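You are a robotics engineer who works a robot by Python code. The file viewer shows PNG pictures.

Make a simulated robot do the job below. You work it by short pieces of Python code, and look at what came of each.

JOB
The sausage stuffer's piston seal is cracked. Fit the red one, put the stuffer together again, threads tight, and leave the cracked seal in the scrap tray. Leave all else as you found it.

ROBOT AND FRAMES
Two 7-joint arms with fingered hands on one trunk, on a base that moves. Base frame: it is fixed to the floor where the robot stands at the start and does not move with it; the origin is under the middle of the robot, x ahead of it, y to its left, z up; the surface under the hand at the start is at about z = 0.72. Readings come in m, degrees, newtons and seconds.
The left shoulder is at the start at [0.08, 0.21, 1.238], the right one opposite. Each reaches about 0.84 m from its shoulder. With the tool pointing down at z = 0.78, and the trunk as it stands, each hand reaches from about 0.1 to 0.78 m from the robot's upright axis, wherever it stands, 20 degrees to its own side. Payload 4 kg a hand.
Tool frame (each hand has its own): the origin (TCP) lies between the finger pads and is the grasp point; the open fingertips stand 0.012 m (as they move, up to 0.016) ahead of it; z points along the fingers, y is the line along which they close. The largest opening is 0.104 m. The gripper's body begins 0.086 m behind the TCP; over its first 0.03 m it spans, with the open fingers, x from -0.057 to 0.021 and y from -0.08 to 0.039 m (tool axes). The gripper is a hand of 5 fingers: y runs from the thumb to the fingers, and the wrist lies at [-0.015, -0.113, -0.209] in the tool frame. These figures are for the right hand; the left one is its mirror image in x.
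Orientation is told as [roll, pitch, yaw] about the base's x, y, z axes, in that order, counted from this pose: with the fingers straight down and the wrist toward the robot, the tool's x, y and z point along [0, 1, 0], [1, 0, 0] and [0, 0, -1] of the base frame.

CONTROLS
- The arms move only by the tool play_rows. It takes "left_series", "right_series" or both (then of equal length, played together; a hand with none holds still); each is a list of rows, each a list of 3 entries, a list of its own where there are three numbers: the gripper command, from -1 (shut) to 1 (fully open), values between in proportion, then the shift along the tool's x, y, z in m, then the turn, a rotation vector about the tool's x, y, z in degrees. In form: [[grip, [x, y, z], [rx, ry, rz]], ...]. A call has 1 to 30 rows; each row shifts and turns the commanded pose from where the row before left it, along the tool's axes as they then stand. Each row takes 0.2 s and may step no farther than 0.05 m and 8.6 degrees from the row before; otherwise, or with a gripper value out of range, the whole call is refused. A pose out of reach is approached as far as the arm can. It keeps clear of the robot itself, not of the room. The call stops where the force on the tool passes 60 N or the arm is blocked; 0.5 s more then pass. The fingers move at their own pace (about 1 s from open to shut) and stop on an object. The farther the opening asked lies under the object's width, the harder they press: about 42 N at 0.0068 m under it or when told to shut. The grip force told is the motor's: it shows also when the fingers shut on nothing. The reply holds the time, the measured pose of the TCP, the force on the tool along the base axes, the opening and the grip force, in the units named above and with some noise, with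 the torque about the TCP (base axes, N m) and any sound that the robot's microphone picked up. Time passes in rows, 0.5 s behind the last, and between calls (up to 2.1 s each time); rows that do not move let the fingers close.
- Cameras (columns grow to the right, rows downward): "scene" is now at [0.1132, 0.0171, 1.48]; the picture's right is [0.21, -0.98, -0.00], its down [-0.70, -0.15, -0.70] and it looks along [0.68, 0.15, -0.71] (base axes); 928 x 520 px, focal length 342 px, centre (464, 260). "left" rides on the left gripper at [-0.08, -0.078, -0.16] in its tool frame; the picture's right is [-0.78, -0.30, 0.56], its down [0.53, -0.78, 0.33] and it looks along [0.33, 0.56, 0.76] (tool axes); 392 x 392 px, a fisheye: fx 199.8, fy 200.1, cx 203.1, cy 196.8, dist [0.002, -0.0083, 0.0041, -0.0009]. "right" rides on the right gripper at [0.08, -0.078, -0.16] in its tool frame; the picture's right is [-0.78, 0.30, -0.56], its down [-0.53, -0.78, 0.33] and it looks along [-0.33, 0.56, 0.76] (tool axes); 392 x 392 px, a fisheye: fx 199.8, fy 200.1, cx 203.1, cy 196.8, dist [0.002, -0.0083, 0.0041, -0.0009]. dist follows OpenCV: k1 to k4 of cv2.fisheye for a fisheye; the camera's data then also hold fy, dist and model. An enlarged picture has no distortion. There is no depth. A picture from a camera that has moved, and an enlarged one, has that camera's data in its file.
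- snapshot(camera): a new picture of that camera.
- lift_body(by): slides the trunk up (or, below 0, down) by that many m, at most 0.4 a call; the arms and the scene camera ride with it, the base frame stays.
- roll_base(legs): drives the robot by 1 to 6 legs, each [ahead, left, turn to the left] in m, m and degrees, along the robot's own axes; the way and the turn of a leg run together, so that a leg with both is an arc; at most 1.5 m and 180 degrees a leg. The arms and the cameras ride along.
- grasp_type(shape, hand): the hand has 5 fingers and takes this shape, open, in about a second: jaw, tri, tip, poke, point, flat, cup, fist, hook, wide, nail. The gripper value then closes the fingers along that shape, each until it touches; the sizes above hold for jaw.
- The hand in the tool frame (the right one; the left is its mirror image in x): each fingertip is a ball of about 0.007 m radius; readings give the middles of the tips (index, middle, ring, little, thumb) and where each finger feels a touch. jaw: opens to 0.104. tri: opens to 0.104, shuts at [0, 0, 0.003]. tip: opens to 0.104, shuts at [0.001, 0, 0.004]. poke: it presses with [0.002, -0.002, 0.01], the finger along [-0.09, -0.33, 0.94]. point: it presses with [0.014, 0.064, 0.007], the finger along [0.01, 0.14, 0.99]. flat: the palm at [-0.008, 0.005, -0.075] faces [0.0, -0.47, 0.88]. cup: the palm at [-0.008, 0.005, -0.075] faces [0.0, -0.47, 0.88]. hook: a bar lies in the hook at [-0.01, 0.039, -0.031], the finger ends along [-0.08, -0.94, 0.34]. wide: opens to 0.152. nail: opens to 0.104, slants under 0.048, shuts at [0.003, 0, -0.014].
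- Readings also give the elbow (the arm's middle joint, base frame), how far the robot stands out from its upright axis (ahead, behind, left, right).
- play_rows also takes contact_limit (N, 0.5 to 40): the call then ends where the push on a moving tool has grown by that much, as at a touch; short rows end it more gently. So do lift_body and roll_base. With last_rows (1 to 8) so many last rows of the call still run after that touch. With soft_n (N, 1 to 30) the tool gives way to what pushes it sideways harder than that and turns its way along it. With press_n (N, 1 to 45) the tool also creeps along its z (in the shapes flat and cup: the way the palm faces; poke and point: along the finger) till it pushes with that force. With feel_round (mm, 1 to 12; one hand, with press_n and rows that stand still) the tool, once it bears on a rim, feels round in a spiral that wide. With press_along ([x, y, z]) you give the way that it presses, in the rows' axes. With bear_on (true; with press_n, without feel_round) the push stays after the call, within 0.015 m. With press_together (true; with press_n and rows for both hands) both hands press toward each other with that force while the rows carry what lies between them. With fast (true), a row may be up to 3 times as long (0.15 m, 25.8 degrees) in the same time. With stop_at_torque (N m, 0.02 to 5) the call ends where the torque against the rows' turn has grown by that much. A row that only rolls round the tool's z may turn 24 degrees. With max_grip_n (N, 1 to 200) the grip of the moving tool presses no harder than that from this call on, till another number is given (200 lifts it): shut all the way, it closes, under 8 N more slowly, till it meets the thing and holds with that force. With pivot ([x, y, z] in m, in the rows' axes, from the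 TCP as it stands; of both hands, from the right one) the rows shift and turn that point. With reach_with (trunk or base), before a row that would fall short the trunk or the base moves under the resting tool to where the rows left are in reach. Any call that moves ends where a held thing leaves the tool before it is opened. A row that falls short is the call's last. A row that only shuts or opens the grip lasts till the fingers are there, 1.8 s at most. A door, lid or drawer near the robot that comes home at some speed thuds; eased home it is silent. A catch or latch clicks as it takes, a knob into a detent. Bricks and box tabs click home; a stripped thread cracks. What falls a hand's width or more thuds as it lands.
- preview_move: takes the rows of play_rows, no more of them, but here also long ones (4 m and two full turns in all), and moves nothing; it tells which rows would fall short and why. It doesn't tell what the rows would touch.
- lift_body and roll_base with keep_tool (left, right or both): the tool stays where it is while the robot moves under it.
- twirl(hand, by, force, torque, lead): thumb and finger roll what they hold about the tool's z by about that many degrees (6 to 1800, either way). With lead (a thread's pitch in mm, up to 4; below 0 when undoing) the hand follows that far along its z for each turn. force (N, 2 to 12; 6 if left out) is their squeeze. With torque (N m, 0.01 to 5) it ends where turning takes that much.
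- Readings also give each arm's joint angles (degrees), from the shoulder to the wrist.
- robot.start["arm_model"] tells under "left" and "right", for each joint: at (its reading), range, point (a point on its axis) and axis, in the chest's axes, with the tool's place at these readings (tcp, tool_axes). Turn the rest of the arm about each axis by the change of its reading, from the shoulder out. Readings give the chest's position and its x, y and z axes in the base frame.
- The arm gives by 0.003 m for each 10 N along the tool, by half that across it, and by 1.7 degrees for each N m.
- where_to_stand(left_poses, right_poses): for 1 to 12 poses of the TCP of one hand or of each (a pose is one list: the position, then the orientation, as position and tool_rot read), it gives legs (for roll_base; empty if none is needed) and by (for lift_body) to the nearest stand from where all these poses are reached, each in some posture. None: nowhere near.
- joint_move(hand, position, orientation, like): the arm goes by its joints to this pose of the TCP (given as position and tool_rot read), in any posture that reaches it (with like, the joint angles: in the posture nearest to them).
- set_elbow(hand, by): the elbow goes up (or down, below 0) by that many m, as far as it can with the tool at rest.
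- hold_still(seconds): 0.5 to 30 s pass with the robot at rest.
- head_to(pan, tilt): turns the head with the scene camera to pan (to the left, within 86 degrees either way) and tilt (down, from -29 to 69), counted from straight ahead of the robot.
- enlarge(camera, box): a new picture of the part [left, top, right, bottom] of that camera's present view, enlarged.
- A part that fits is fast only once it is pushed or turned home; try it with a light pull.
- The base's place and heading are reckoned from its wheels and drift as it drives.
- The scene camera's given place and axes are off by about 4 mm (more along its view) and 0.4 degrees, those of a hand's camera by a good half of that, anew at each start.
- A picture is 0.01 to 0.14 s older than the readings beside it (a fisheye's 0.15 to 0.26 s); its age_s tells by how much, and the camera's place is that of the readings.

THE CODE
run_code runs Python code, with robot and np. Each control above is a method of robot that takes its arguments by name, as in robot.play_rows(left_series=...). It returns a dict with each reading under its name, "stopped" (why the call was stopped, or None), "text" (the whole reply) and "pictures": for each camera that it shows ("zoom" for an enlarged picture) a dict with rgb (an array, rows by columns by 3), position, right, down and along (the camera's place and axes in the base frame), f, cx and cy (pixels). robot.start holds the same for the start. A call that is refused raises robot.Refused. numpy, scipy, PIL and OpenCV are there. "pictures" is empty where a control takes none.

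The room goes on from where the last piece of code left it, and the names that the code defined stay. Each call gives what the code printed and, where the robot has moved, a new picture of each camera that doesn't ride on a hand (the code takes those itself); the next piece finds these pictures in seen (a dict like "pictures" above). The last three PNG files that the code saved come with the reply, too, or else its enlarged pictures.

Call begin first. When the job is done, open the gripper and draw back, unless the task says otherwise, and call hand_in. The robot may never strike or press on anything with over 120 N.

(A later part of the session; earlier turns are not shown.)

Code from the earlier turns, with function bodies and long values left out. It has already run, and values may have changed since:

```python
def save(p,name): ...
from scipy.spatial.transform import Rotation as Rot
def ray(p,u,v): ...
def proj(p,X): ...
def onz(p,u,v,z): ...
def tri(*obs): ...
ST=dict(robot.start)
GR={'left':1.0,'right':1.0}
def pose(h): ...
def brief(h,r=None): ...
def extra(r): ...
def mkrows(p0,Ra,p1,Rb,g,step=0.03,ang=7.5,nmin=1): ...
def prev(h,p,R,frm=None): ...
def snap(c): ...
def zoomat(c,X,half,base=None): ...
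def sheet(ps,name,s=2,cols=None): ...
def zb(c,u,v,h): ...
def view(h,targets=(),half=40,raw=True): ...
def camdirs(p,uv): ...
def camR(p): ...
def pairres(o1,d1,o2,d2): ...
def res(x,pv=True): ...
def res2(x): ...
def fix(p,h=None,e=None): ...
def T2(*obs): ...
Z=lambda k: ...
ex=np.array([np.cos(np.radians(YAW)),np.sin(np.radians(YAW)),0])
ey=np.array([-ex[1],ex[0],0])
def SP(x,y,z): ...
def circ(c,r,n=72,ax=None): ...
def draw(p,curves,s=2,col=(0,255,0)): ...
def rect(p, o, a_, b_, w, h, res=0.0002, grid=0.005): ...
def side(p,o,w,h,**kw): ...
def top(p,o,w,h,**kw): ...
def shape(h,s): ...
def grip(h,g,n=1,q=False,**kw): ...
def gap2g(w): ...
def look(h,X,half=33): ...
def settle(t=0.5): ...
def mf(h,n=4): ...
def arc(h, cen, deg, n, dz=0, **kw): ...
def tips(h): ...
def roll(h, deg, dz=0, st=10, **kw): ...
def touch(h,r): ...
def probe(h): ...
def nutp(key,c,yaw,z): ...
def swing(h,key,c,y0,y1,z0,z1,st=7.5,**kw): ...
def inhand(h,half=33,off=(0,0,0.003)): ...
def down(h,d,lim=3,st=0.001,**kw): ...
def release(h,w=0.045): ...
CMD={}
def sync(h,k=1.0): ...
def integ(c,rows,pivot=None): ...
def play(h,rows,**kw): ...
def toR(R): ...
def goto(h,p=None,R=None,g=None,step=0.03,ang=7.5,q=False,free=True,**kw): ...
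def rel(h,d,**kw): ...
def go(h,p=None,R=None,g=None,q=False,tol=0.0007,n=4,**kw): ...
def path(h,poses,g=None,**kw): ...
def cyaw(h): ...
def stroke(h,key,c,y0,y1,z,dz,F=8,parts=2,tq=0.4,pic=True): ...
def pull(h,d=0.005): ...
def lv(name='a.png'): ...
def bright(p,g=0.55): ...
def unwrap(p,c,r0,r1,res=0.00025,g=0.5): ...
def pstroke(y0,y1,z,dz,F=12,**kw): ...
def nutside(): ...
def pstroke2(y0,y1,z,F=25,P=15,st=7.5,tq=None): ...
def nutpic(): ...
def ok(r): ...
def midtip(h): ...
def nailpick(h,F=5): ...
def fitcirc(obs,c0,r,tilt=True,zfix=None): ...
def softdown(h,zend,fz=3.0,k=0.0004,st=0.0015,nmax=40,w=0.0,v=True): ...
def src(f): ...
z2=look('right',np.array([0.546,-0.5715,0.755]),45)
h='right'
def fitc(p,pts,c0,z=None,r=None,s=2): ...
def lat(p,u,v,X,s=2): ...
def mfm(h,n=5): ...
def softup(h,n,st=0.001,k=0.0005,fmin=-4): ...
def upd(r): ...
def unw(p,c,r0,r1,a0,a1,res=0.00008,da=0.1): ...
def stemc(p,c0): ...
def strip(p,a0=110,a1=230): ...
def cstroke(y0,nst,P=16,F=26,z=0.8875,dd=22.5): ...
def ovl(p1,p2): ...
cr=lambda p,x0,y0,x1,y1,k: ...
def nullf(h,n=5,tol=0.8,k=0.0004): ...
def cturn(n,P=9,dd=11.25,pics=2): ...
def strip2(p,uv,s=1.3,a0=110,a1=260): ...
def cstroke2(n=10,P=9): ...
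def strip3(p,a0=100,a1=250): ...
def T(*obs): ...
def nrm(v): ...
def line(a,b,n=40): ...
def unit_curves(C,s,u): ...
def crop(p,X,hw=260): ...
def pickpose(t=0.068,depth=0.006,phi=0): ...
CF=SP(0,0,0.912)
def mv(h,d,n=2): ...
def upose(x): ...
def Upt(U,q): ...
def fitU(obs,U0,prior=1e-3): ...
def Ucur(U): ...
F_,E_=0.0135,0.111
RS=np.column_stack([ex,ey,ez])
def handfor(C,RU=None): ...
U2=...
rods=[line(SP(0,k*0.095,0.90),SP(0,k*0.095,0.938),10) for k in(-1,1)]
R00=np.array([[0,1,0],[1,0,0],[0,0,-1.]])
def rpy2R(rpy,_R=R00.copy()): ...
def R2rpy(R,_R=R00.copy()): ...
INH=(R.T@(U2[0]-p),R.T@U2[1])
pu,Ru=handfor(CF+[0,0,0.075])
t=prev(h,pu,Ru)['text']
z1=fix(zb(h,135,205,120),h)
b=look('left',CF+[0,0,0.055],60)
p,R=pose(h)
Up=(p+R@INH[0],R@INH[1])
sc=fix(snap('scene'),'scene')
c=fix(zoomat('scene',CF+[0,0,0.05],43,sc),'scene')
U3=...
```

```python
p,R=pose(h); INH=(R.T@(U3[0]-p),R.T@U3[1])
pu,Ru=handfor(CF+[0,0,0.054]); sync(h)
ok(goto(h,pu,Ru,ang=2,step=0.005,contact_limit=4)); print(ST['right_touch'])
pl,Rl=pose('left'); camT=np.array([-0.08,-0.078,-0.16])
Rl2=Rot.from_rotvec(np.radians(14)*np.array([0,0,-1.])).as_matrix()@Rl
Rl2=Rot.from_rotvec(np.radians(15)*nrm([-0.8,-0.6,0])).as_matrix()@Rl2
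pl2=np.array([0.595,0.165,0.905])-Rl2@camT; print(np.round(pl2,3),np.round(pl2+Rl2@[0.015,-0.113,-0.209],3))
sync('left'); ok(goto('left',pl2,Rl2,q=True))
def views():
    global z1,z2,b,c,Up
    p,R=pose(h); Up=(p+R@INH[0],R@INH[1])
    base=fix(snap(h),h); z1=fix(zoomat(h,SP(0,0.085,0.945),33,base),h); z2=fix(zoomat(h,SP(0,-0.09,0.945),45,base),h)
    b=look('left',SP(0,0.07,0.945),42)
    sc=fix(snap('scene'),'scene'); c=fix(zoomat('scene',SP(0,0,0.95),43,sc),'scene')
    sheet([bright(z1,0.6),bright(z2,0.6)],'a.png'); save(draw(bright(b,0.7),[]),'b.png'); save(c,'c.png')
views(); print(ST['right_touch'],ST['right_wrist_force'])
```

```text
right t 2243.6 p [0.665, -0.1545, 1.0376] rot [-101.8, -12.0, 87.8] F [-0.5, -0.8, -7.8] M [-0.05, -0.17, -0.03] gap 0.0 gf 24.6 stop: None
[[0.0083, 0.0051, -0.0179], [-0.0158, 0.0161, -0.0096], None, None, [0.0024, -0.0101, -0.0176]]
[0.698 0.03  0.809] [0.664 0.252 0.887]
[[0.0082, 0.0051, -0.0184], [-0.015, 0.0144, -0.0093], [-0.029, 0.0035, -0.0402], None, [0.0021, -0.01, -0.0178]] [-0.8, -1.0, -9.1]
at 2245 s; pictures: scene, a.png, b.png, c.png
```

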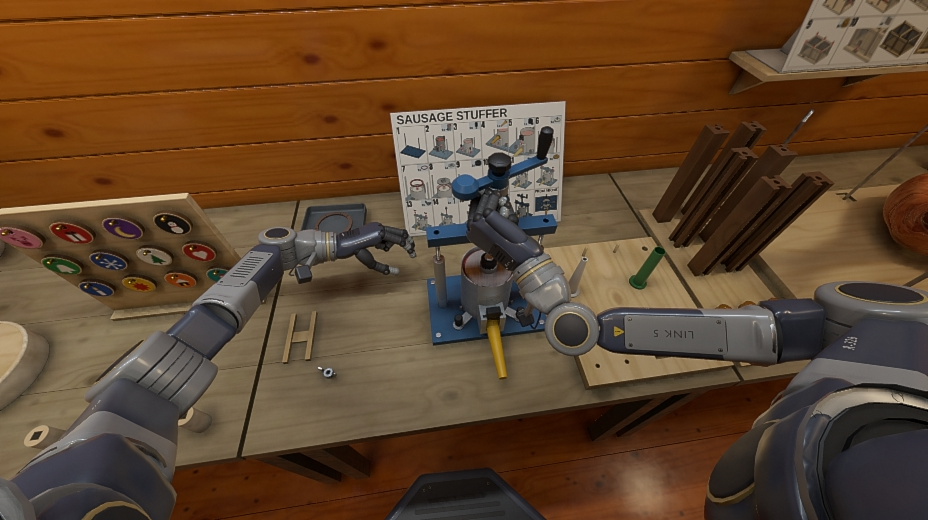

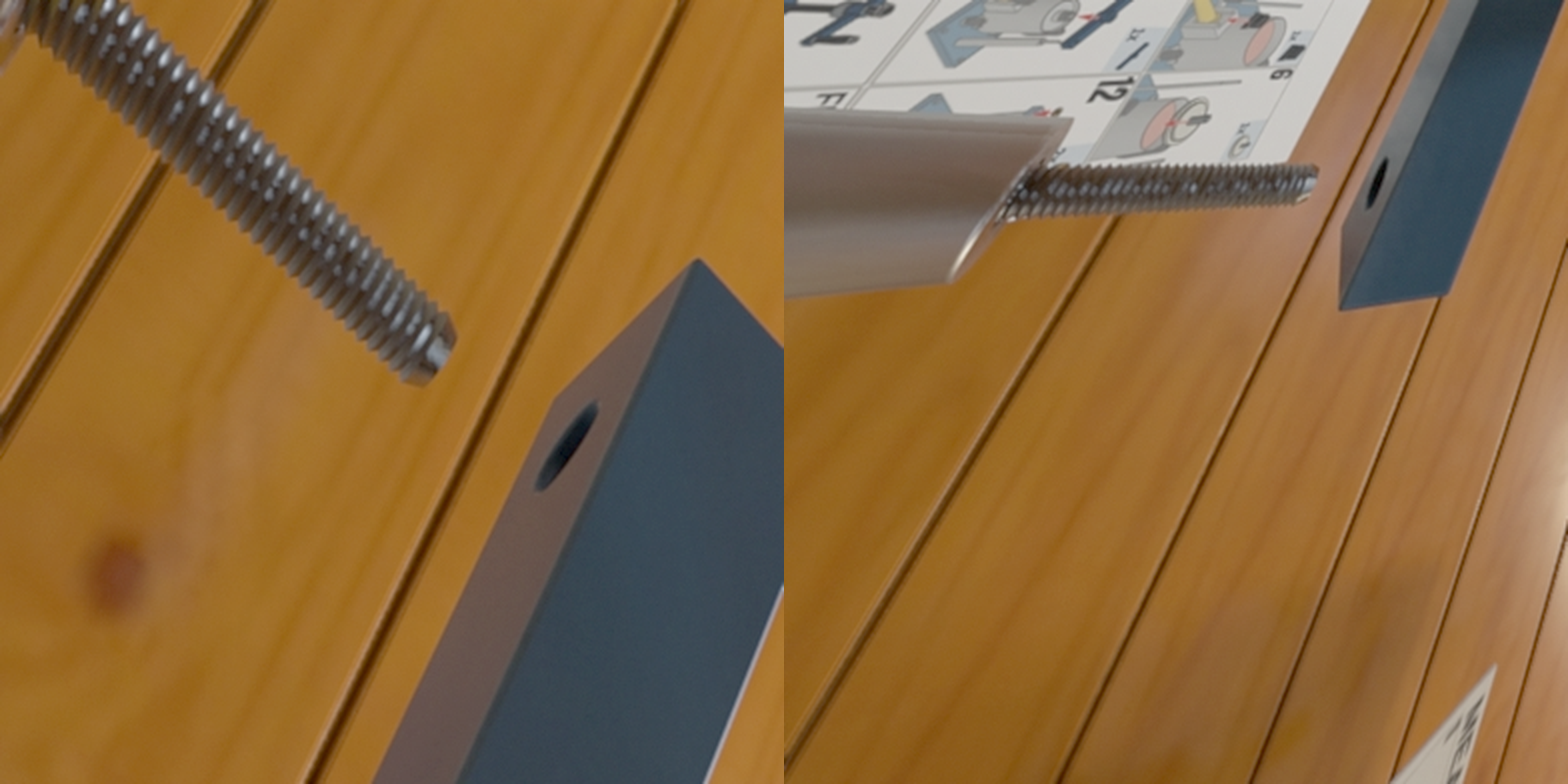

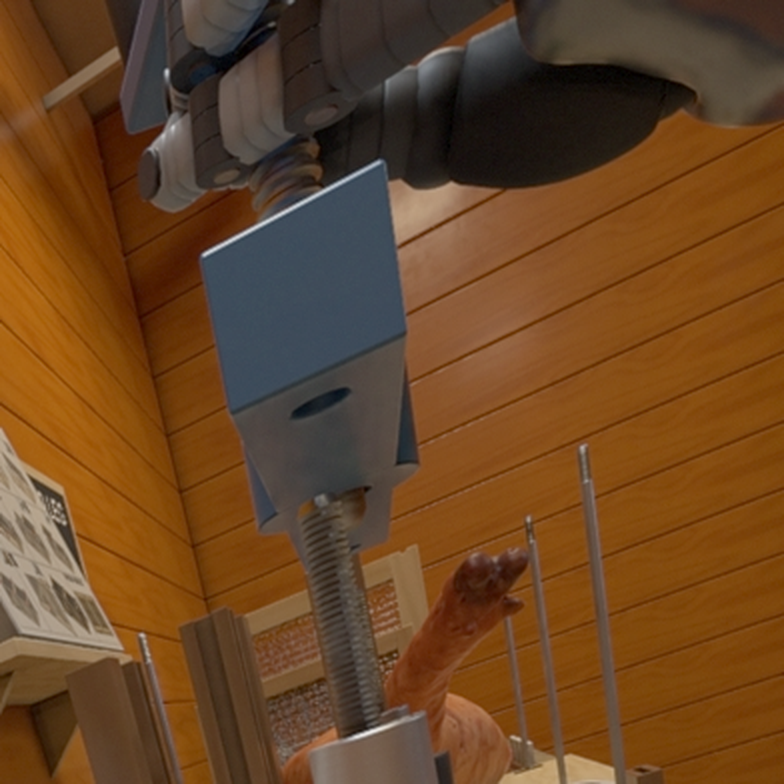

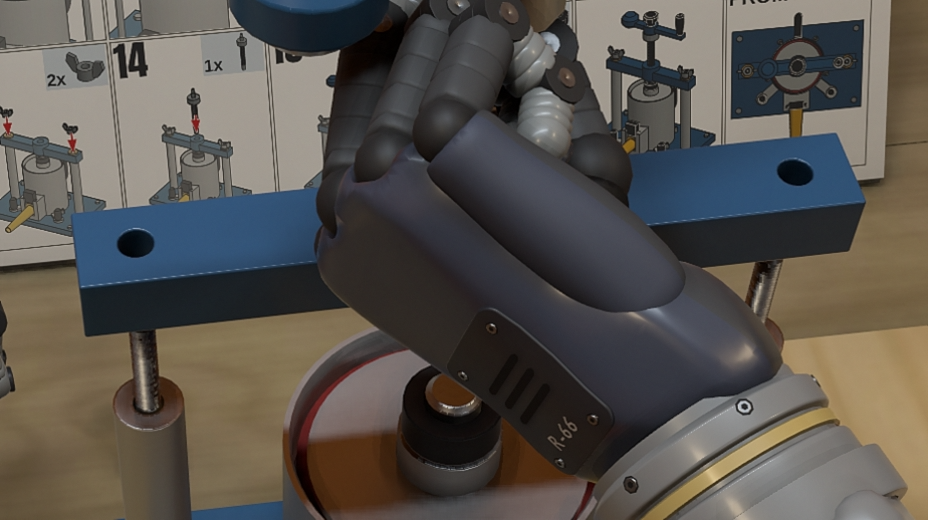

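```python
RL,RR=SP(0,0.095,0.938),SP(0,-0.095,0.938)
def anchor(p,uv,X):
    k=1 if p['rgb'].shape[1]>500 else 2; o,d=ray(p,uv[0]/k,uv[1]/k); d=nrm(d); e=(X-o)-d*((X-o)@d); print('  shift',np.round(e*1000,1))
    return p|{'position':np.array(p['position'])+e}
def report(U):
    print('offset',np.round(RS.T@(U[0]-CF)*1000,1),'rot',np.round(Rot.from_matrix(RS.T@U[1]).as_rotvec(degrees=True),1))
    print('hole L',np.round(RS.T@(Upt(U,(0,0.095,-0.01))-RL)*1000,1),'hole R',np.round(RS.T@(Upt(U,(0,-0.095,-0.01))-RR)*1000,1))
z1a=anchor(z1,(440,358),RL); z2a=anchor(z2,(532,184),RR); ba=anchor(b,(330,503),RL); ca=anchor(c,(148,405),SP(0,0.095,0.902))
U4=fitU([(z1a,(569,445),(0,0.095,-0.01)),(z1a,(697,258),(F_,E_,-0.01)),(z1a,(553,400),(-F_,E_,-0.01)),
 (z2a,(593,183),(0,-0.095,-0.01)),(z2a,(557,311),(F_,-E_,-0.01)),(z2a,(664,295),(F_,-E_,0.01)),
 (ba,(321,403),(0,0.095,-0.01)),(ba,(383,160),(F_,E_,0.01)),(ba,(201,256),(-F_,E_,0.01)),(ba,(231,414),(-F_,E_,-0.01)),(ba,(407,331),(F_,E_,-0.01)),
 (ca,(71,214),(-F_,E_,0.01)),(ca,(82,286),(F_,E_,0.01)),(ca,(86,335),(F_,E_,-0.01)),(ca,(136,242),(0,0.095,0.01)),(ca,(837,133),(-F_,-E_,0.01)),(ca,(865,201),(F_,-E_,0.01)),(ca,(849,250),(F_,-E_,-0.01)),(ca,(795,172),(0,-0.095,0.01))],Up)
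report(U4)
print(proj(ca,SP(0,-0.095,0.92)),proj(ca,SP(0,-0.095,0.902)))
```

```text
shift [ 0.1  0.6 -3.6]
  shift [ 0.7 -0.3 -4.5]
  shift [ 0.2 -0.1 -0.6]
  shift [ 1.5 -0.2  1.2]
C [ 0.6508 -0.1527  0.963 ] S [ 0.007 -0.006  1.   ] L [-0.176  0.984  0.007] rms mm 1.05
offset [ 0.5 -0.8 51. ] rot [0.4 0.4 1.2]
hole L [-1.5 -0.7 15.7] hole R [ 2.3 -0.7 14.3]
[759.3393 302.5819] [749.1755 340.3974]
at 2245 s; pictures: none, as the robot has not moved
```

```python
def adjust(U,dz,lim=3.0,gain=1.0):
    global INH
    p,R=pose(h); INH=(R.T@(U[0]-p),R.T@U[1])
    pu,Ru=handfor(CF+[0,0,dz]); pc,Rc=CMD[h]
    return goto(h,pc+(pu-p),(Ru@R.T)@Rc,ang=1,step=0.003,contact_limit=lim,free=False)
r=adjust(U4,0.0405); settle(0.5)
views(); print(ST['right_touch'],ST['right_wrist_force'])
```

```text
right t 2246.3 p [0.6653, -0.1512, 1.0285] rot [-102.3, -11.4, 86.8] F [-0.5, -0.7, -8.7] M [0.0, -0.15, 0.01] gap 0.0 gf 25.5 stop: None
[[0.0081, 0.0047, -0.019], [-0.015, 0.0145, -0.01], [-0.0283, 0.0072, -0.0371], None, [0.0022, -0.0096, -0.0184]] [-0.5, 0.3, -8.3]
at 2247 s; pictures: scene, a.png, b.png, c.png
```

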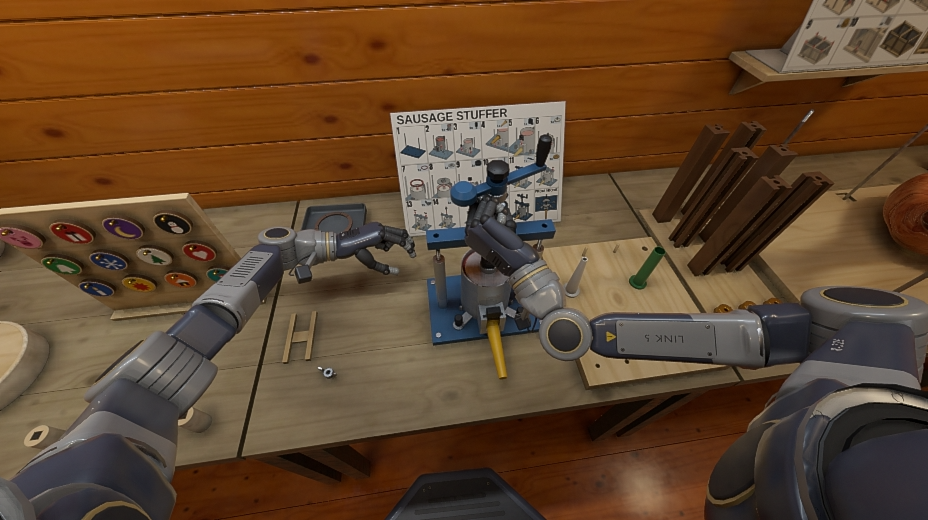

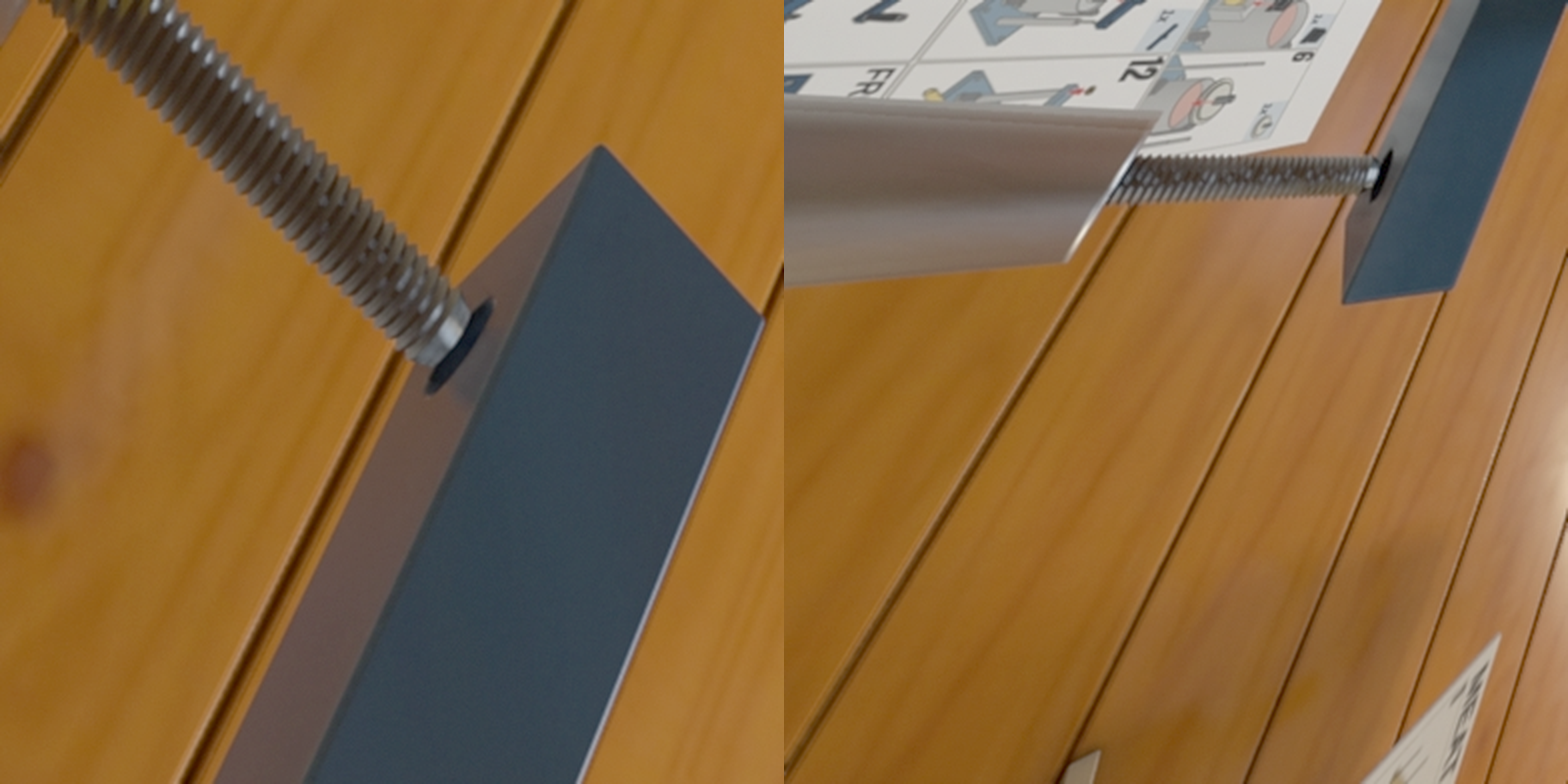

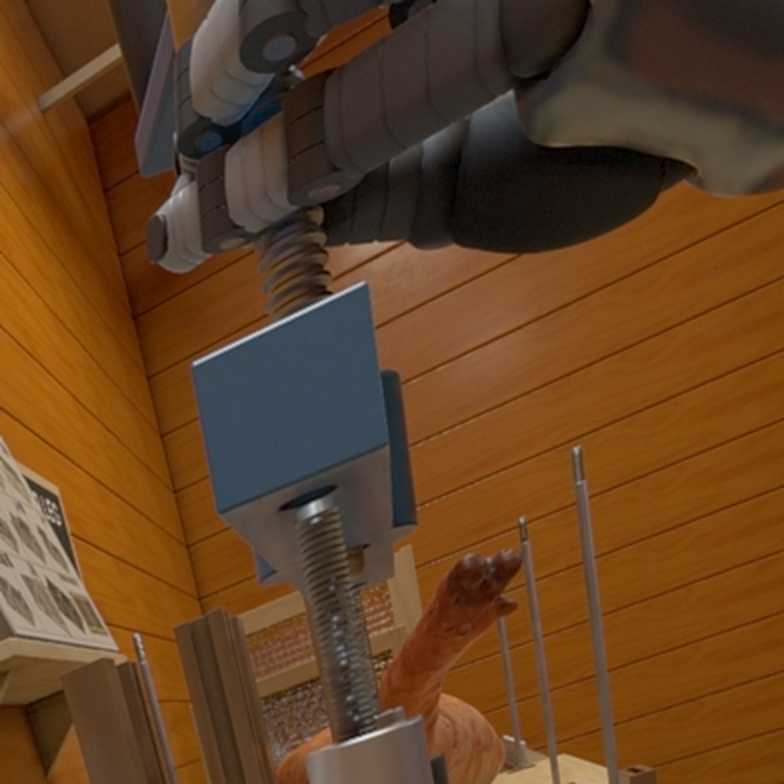

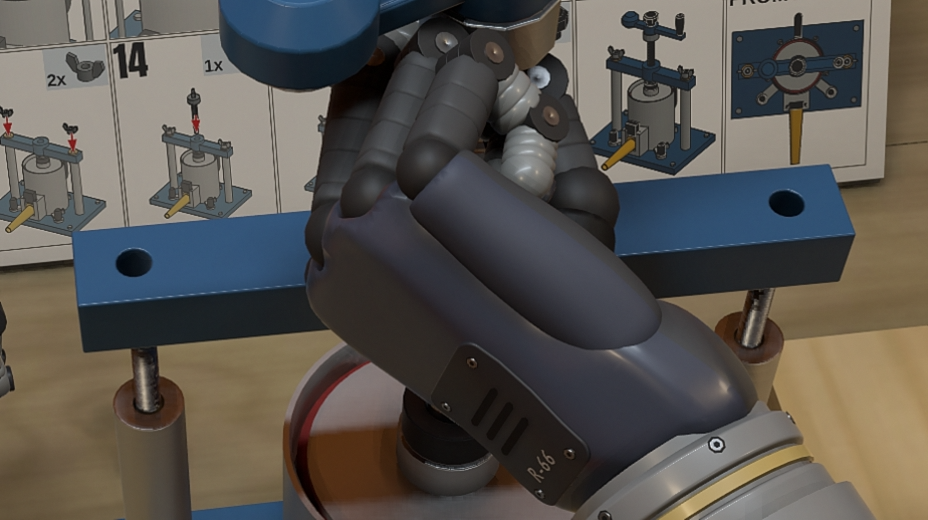

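```python
mv(h,-0.0007*ex,1)
for i in range(6):
    mv(h,[0,0,-0.002],2); f=mf(h,2); print(np.round(pose(h)[0],4),np.round(f,1),ST['right_moment'])
    if f[2]>-5.5: break
views(); print(ST['right_touch'])
```

```text
[ 0.6646 -0.1519  1.0251] [-0.1  0.  -8.5] [0.0, -0.15, 0.01]
[ 0.6643 -0.1534  1.0234] [ 0.6  1.  -6.1] [-0.08, -0.16, -0.04]
[ 0.6646 -0.1516  1.0221] [ 0.   2.3 -2.7] [-0.12, -0.17, -0.08]
[[0.008, 0.005, -0.0184], [-0.0149, 0.0147, -0.0099], [-0.029, 0.0119, -0.0323], None, [0.0023, -0.0108, -0.0179]]
at 2251 s; pictures: scene, a.png, b.png, c.png
```

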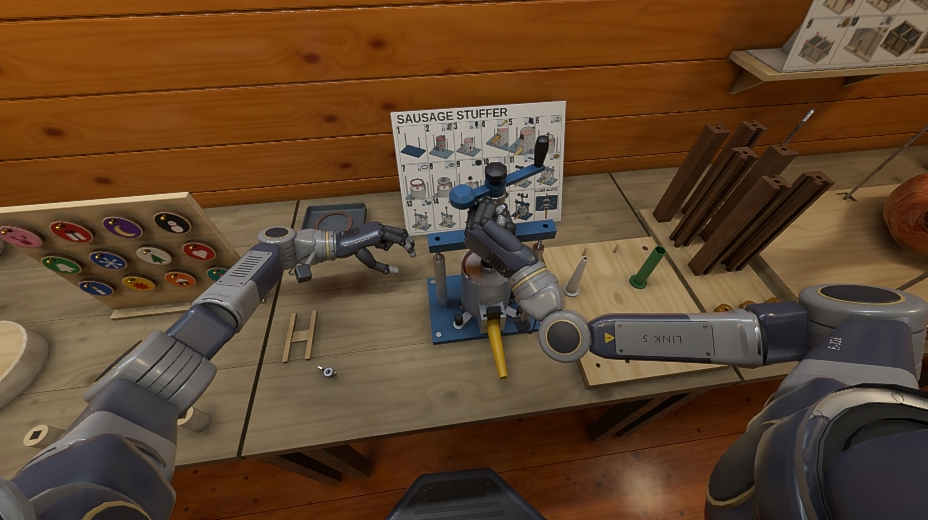

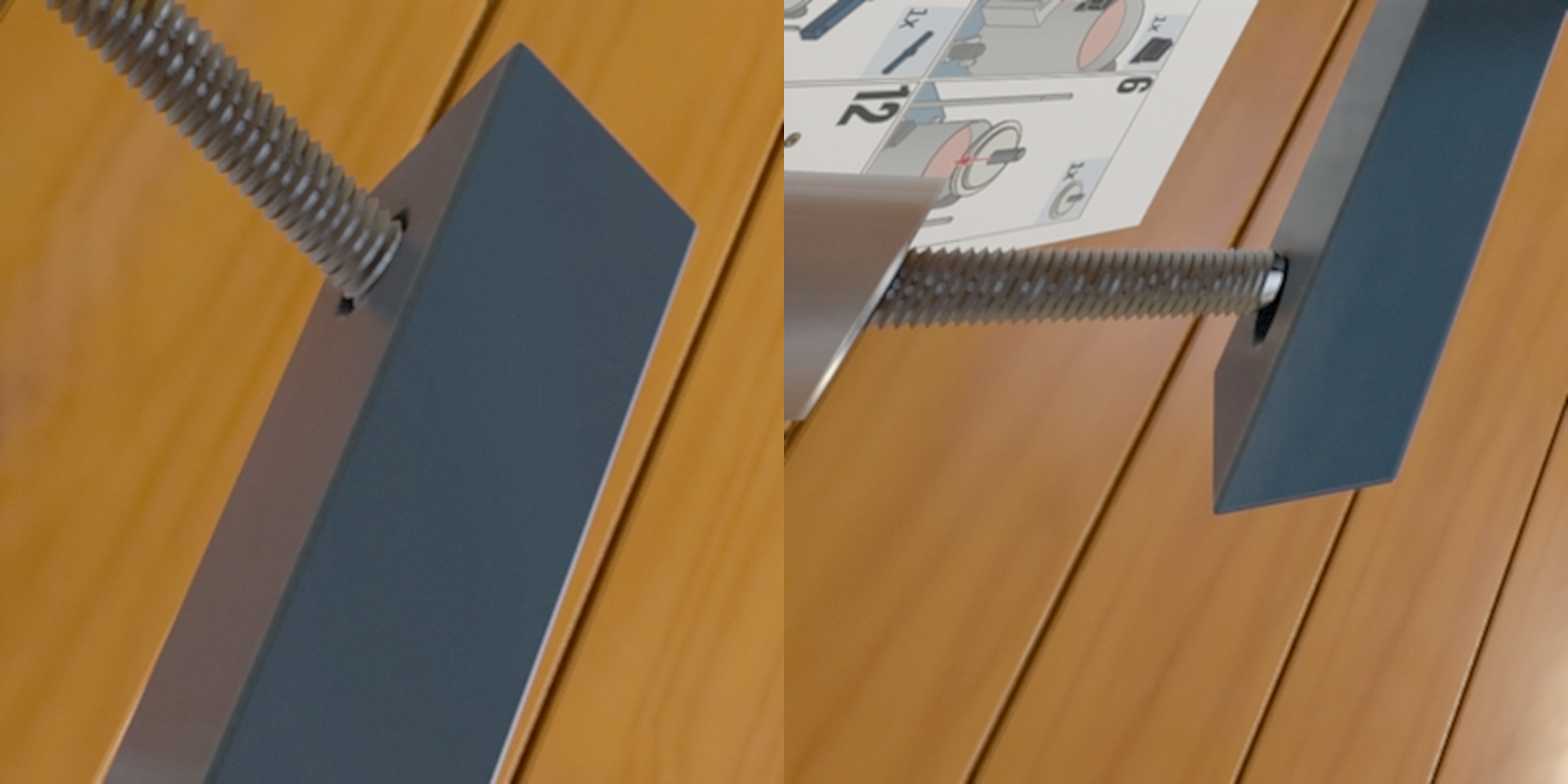

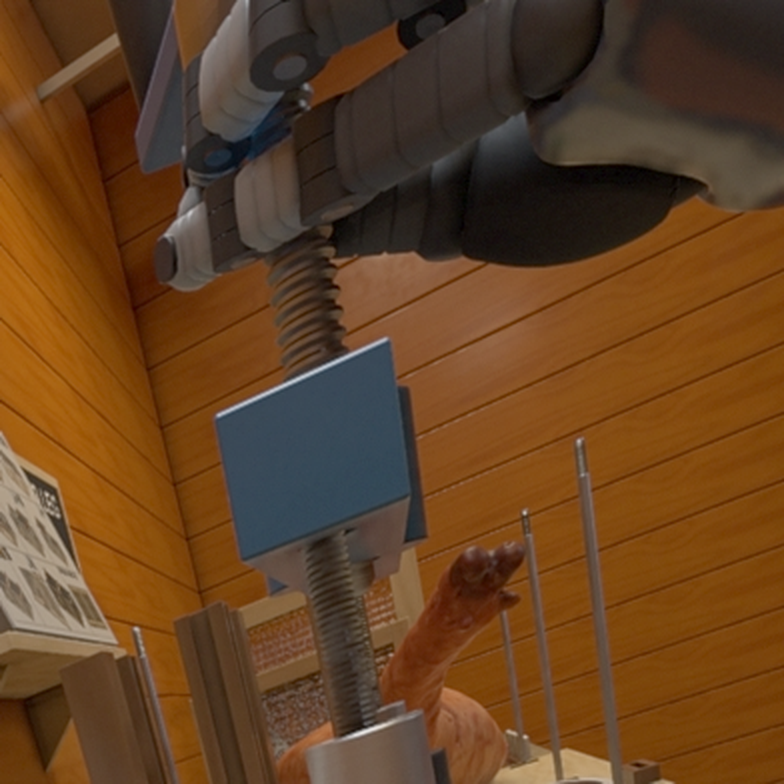

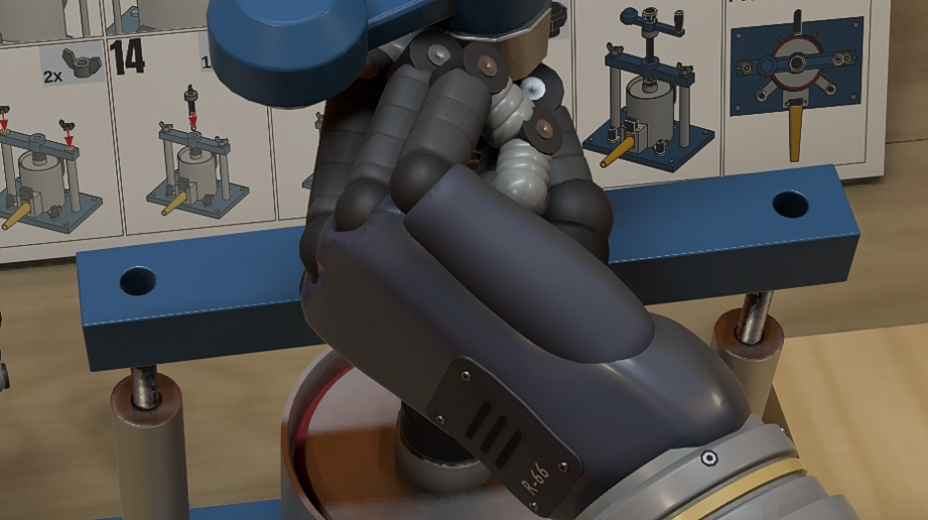

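```python
mv(h,np.array([0,0,0.0025])+0.001*ey,2); f=mf(h,2); print(np.round(pose(h)[0],4),np.round(f,1),ST['right_moment'])
mv(h,0.001*ey,1)
for i in range(5):
    mv(h,[0,0,-0.002],2); f=mf(h,2); print(np.round(pose(h)[0],4),np.round(f,1),ST['right_moment'])
    if f[2]>-4.5: break
views(); print(ST['right_touch'])
```

```text
[ 0.6637 -0.1516  1.0224] [ 0.6  0.5 -7.6] [-0.05, -0.19, 0.01]
[ 0.6626 -0.1484  1.0222] [ 0.1  0.9 -6.5] [-0.11, -0.19, -0.04]
[ 0.6626 -0.1502  1.0197] [ 0.4  1.2 -5. ] [-0.26, -0.18, -0.07]
[ 0.6631 -0.1498  1.0188] [-0.   3.3 -1.6] [-0.22, -0.16, -0.09]
[[0.008, 0.0043, -0.0178], [-0.0156, 0.0156, -0.0102], [-0.029, 0.0135, -0.0311], None, [0.0019, -0.01, -0.0187]]
at 2257 s; pictures: scene, a.png, b.png, c.png
```

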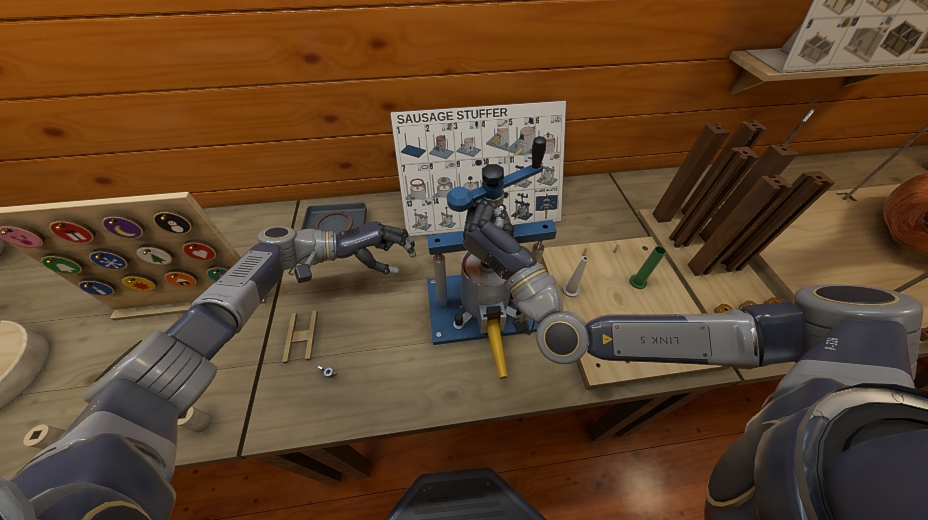

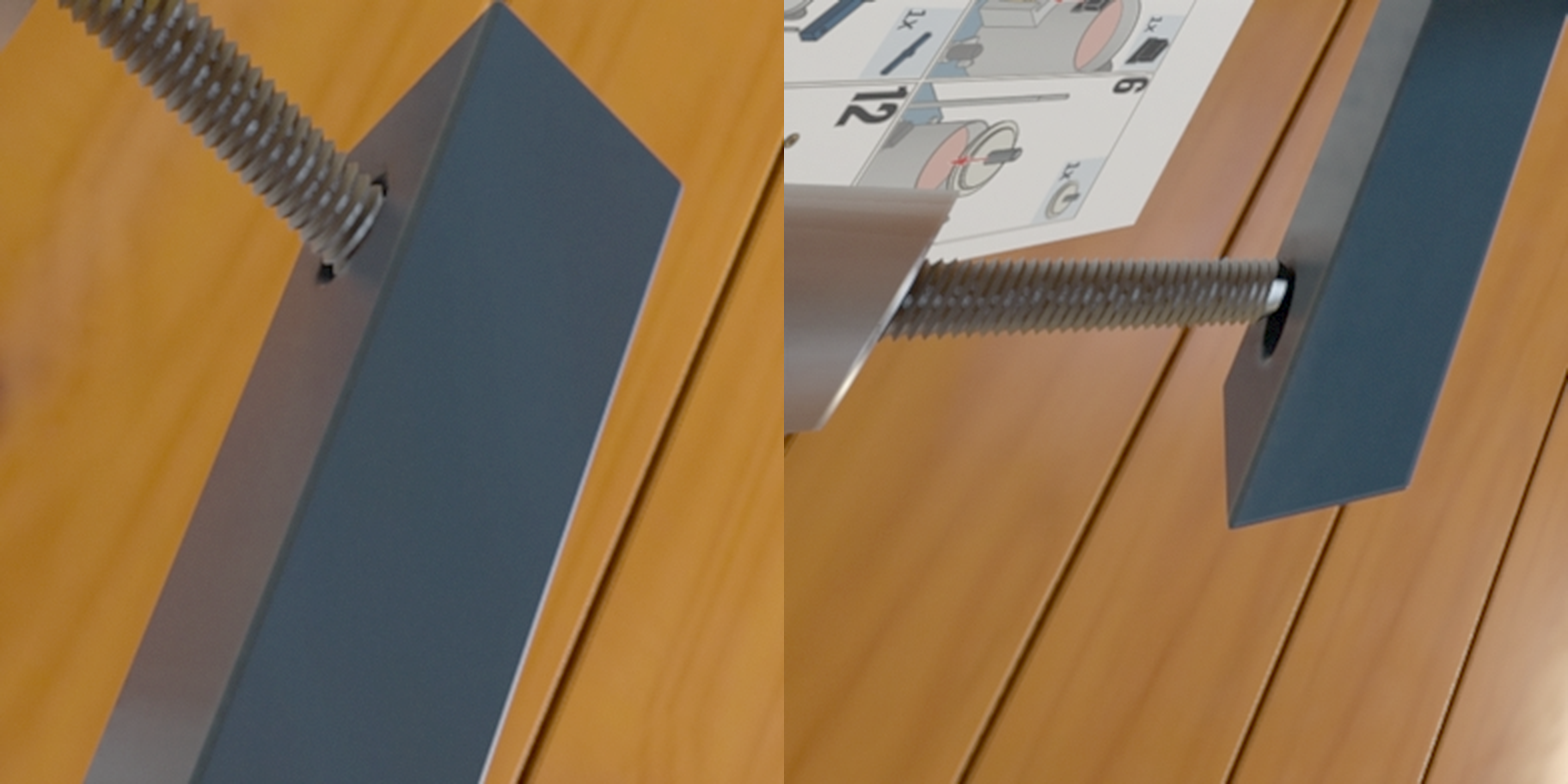

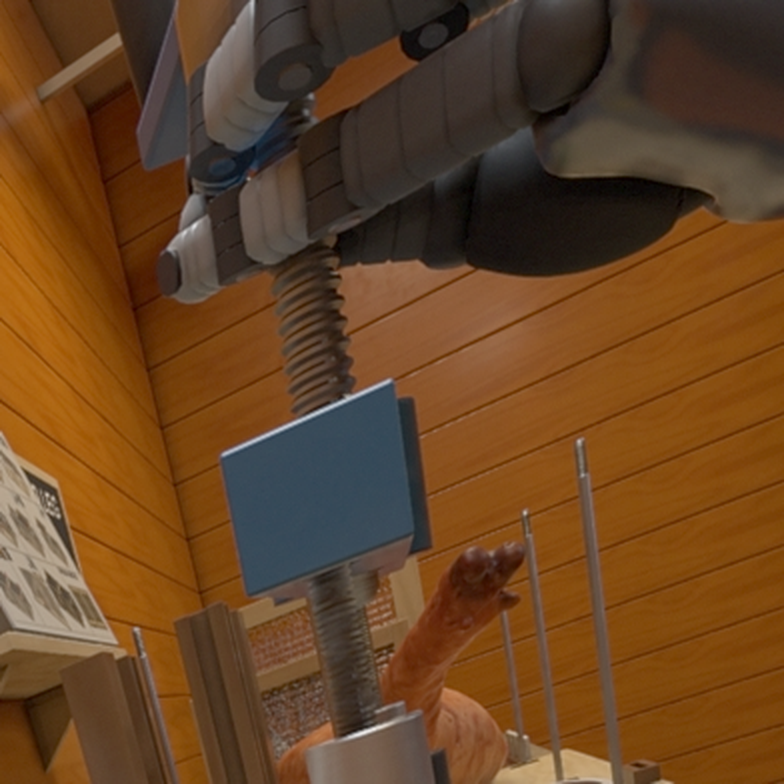

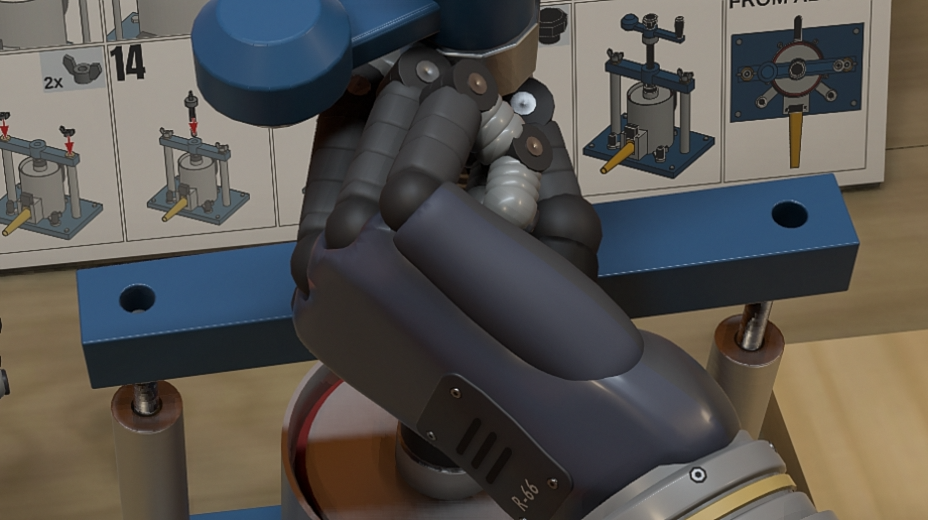

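```python
z2a=anchor(z2,(492,297),RR); ca=anchor(c,(750,343),SP(0,-0.095,0.902)); cl=anchor(c,(147,409),SP(0,0.095,0.902)); ba=anchor(b,(352,727),SP(0,0.095,0.902))
U5=fitU([(z2a,(493,312),(0,-0.095,-0.01)),(z2a,(448,528),(F_,-E_,-0.01)),(z2a,(626,487),(F_,-E_,0.01)),(z2a,(440,387),(-F_,-E_,-0.01)),(z2a,(628,0),(F_,0,-0.01),(F_,-0.1,-0.01)),
 (ba,(392,379),(F_,E_,0.01)),(ba,(220,456),(-F_,E_,0.01)),(ba,(246,597),(-F_,E_,-0.01)),(ba,(414,534),(F_,E_,-0.01)),
 (cl,(77,270),(-F_,E_,0.01)),(cl,(83,343),(F_,E_,0.01)),(cl,(91,388),(F_,E_,-0.01)),(cl,(137,297),(0,0.095,0.01)),(ca,(834,173),(-F_,-E_,0.01)),(ca,(859,244),(F_,-E_,0.01)),(ca,(850,291),(F_,-E_,-0.01)),(ca,(789,214),(0,-0.095,0.01))],Up)
report(U5); print(z2['position'])
```

```text
shift [ 1.6  0.1 -4.9]
  shift [ 1.5 -0.1  1.3]
  shift [1.9 0.1 1.5]
  shift [-2.6 -0.5  0.5]
C [ 0.6495 -0.1534  0.9454] S [-0.032  0.043  0.999] L [-0.152  0.987 -0.047] rms mm 1.21
offset [-1.  -1.3 33.4] rot [-2.7 -1.4 -0.2]
hole L [-0.3 -1.9 -7.1] hole R [-1.1 -1.7  1.9]
[ 0.5186 -0.1982  0.8969]
at 2257 s; pictures: none, as the robot has not moved
```

```python
def turnabout(h,rv,P,d=(0,0,0),n=2):
    pc,Rc=CMD[h]; M=Rot.from_rotvec(np.radians(rv)).as_matrix(); p=pose(h)[0]
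    return play(h,mkrows(pc,Rc,pc+(M@(p-P)-(p-P))+np.array(d),M@Rc,GR[h],0.03,7,nmin=n))
mv(h,[0,0,0.0045],2); f=mf(h,2); print(np.round(pose(h)[0],4),np.round(f,1),ST['right_moment'])
turnabout(h,1.5*ex,Upt(U5,(0,0,0.075)),d=0.0006*ex+[0,0,0.001]); f=mf(h,2); print(np.round(pose(h)[0],4),np.round(f,1),ST['right_moment'])
views(); print(ST['right_touch'])
```

```text
[ 0.6629 -0.1508  1.0228] [ 0.5  0.1 -7.8] [-0.07, -0.19, -0.01]
[ 0.6642 -0.1509  1.0229] [ 0.2 -0.6 -6.9] [-0.22, -0.16, -0.02]
[[0.0074, 0.0047, -0.0179], [-0.0157, 0.0162, -0.0101], [-0.029, 0.0123, -0.0318], None, [0.002, -0.0105, -0.018]]
at 2260 s; pictures: scene, a.png, b.png, c.png
```

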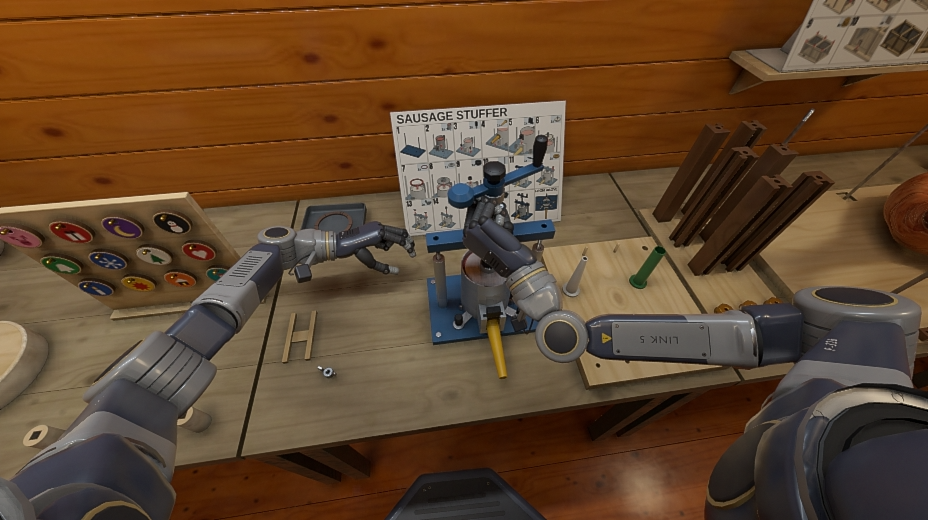

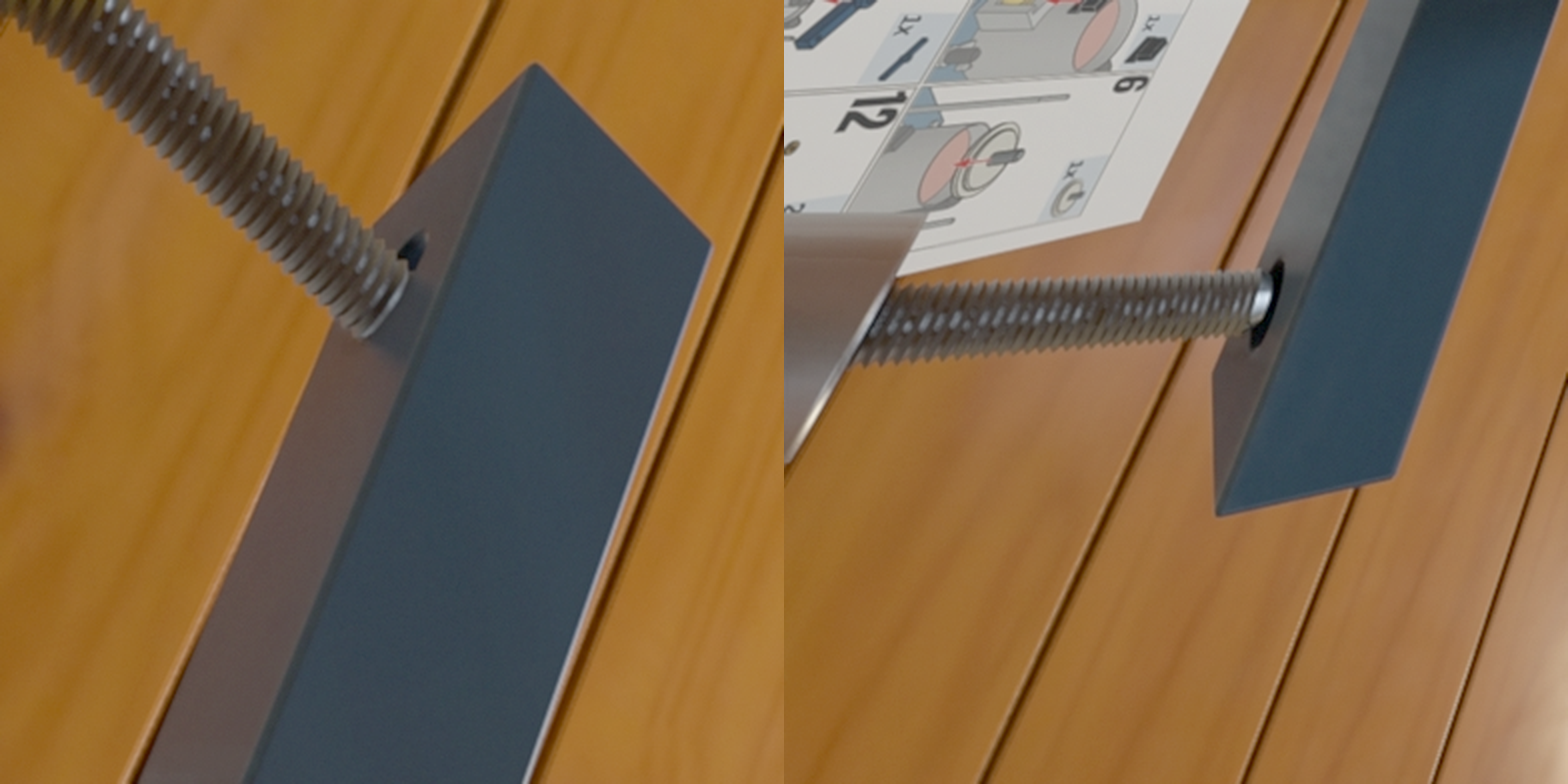

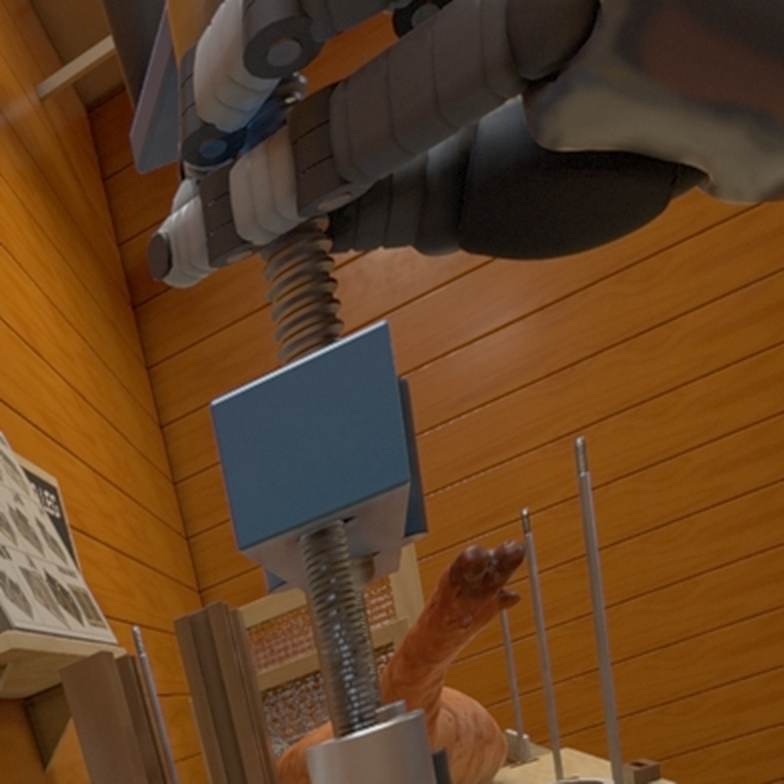

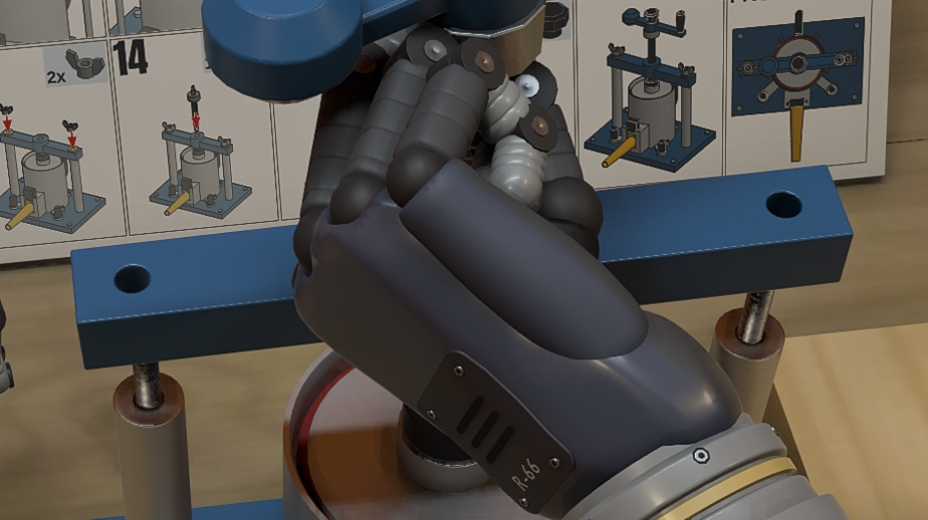

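```python
for i in range(4):
    turnabout(h,[0,0,0.3],RL,d=[0,0,-0.0003],n=1); f=mf(h,2); print(np.round(pose(h)[0],4),np.round(f,1),ST['right_moment'])
    if f[2]<-8 and ST['right_moment'][0]>-0.1: break
views(); print(ST['right_touch'])
```

```text
[ 0.6643 -0.1507  1.0229] [-0.4 -0.2 -6.7] [-0.21, -0.13, -0.01]
[ 0.6643 -0.1508  1.0229] [-0.6 -0.1 -6.8] [-0.26, -0.13, -0.05]
[ 0.6661 -0.1509  1.0208] [ 0.4 -2.1 -7.8] [-0.15, -0.16, 0.04]
[ 0.6667 -0.1506  1.0205] [ 0.7 -2.3 -7.8] [-0.14, -0.16, -0.03]
[[0.0084, 0.0045, -0.0186], [-0.0149, 0.0153, -0.0117], [-0.0284, 0.0113, -0.033], None, [0.0028, -0.0102, -0.0177]]
at 2263 s; pictures: scene, a.png, b.png, c.png
```

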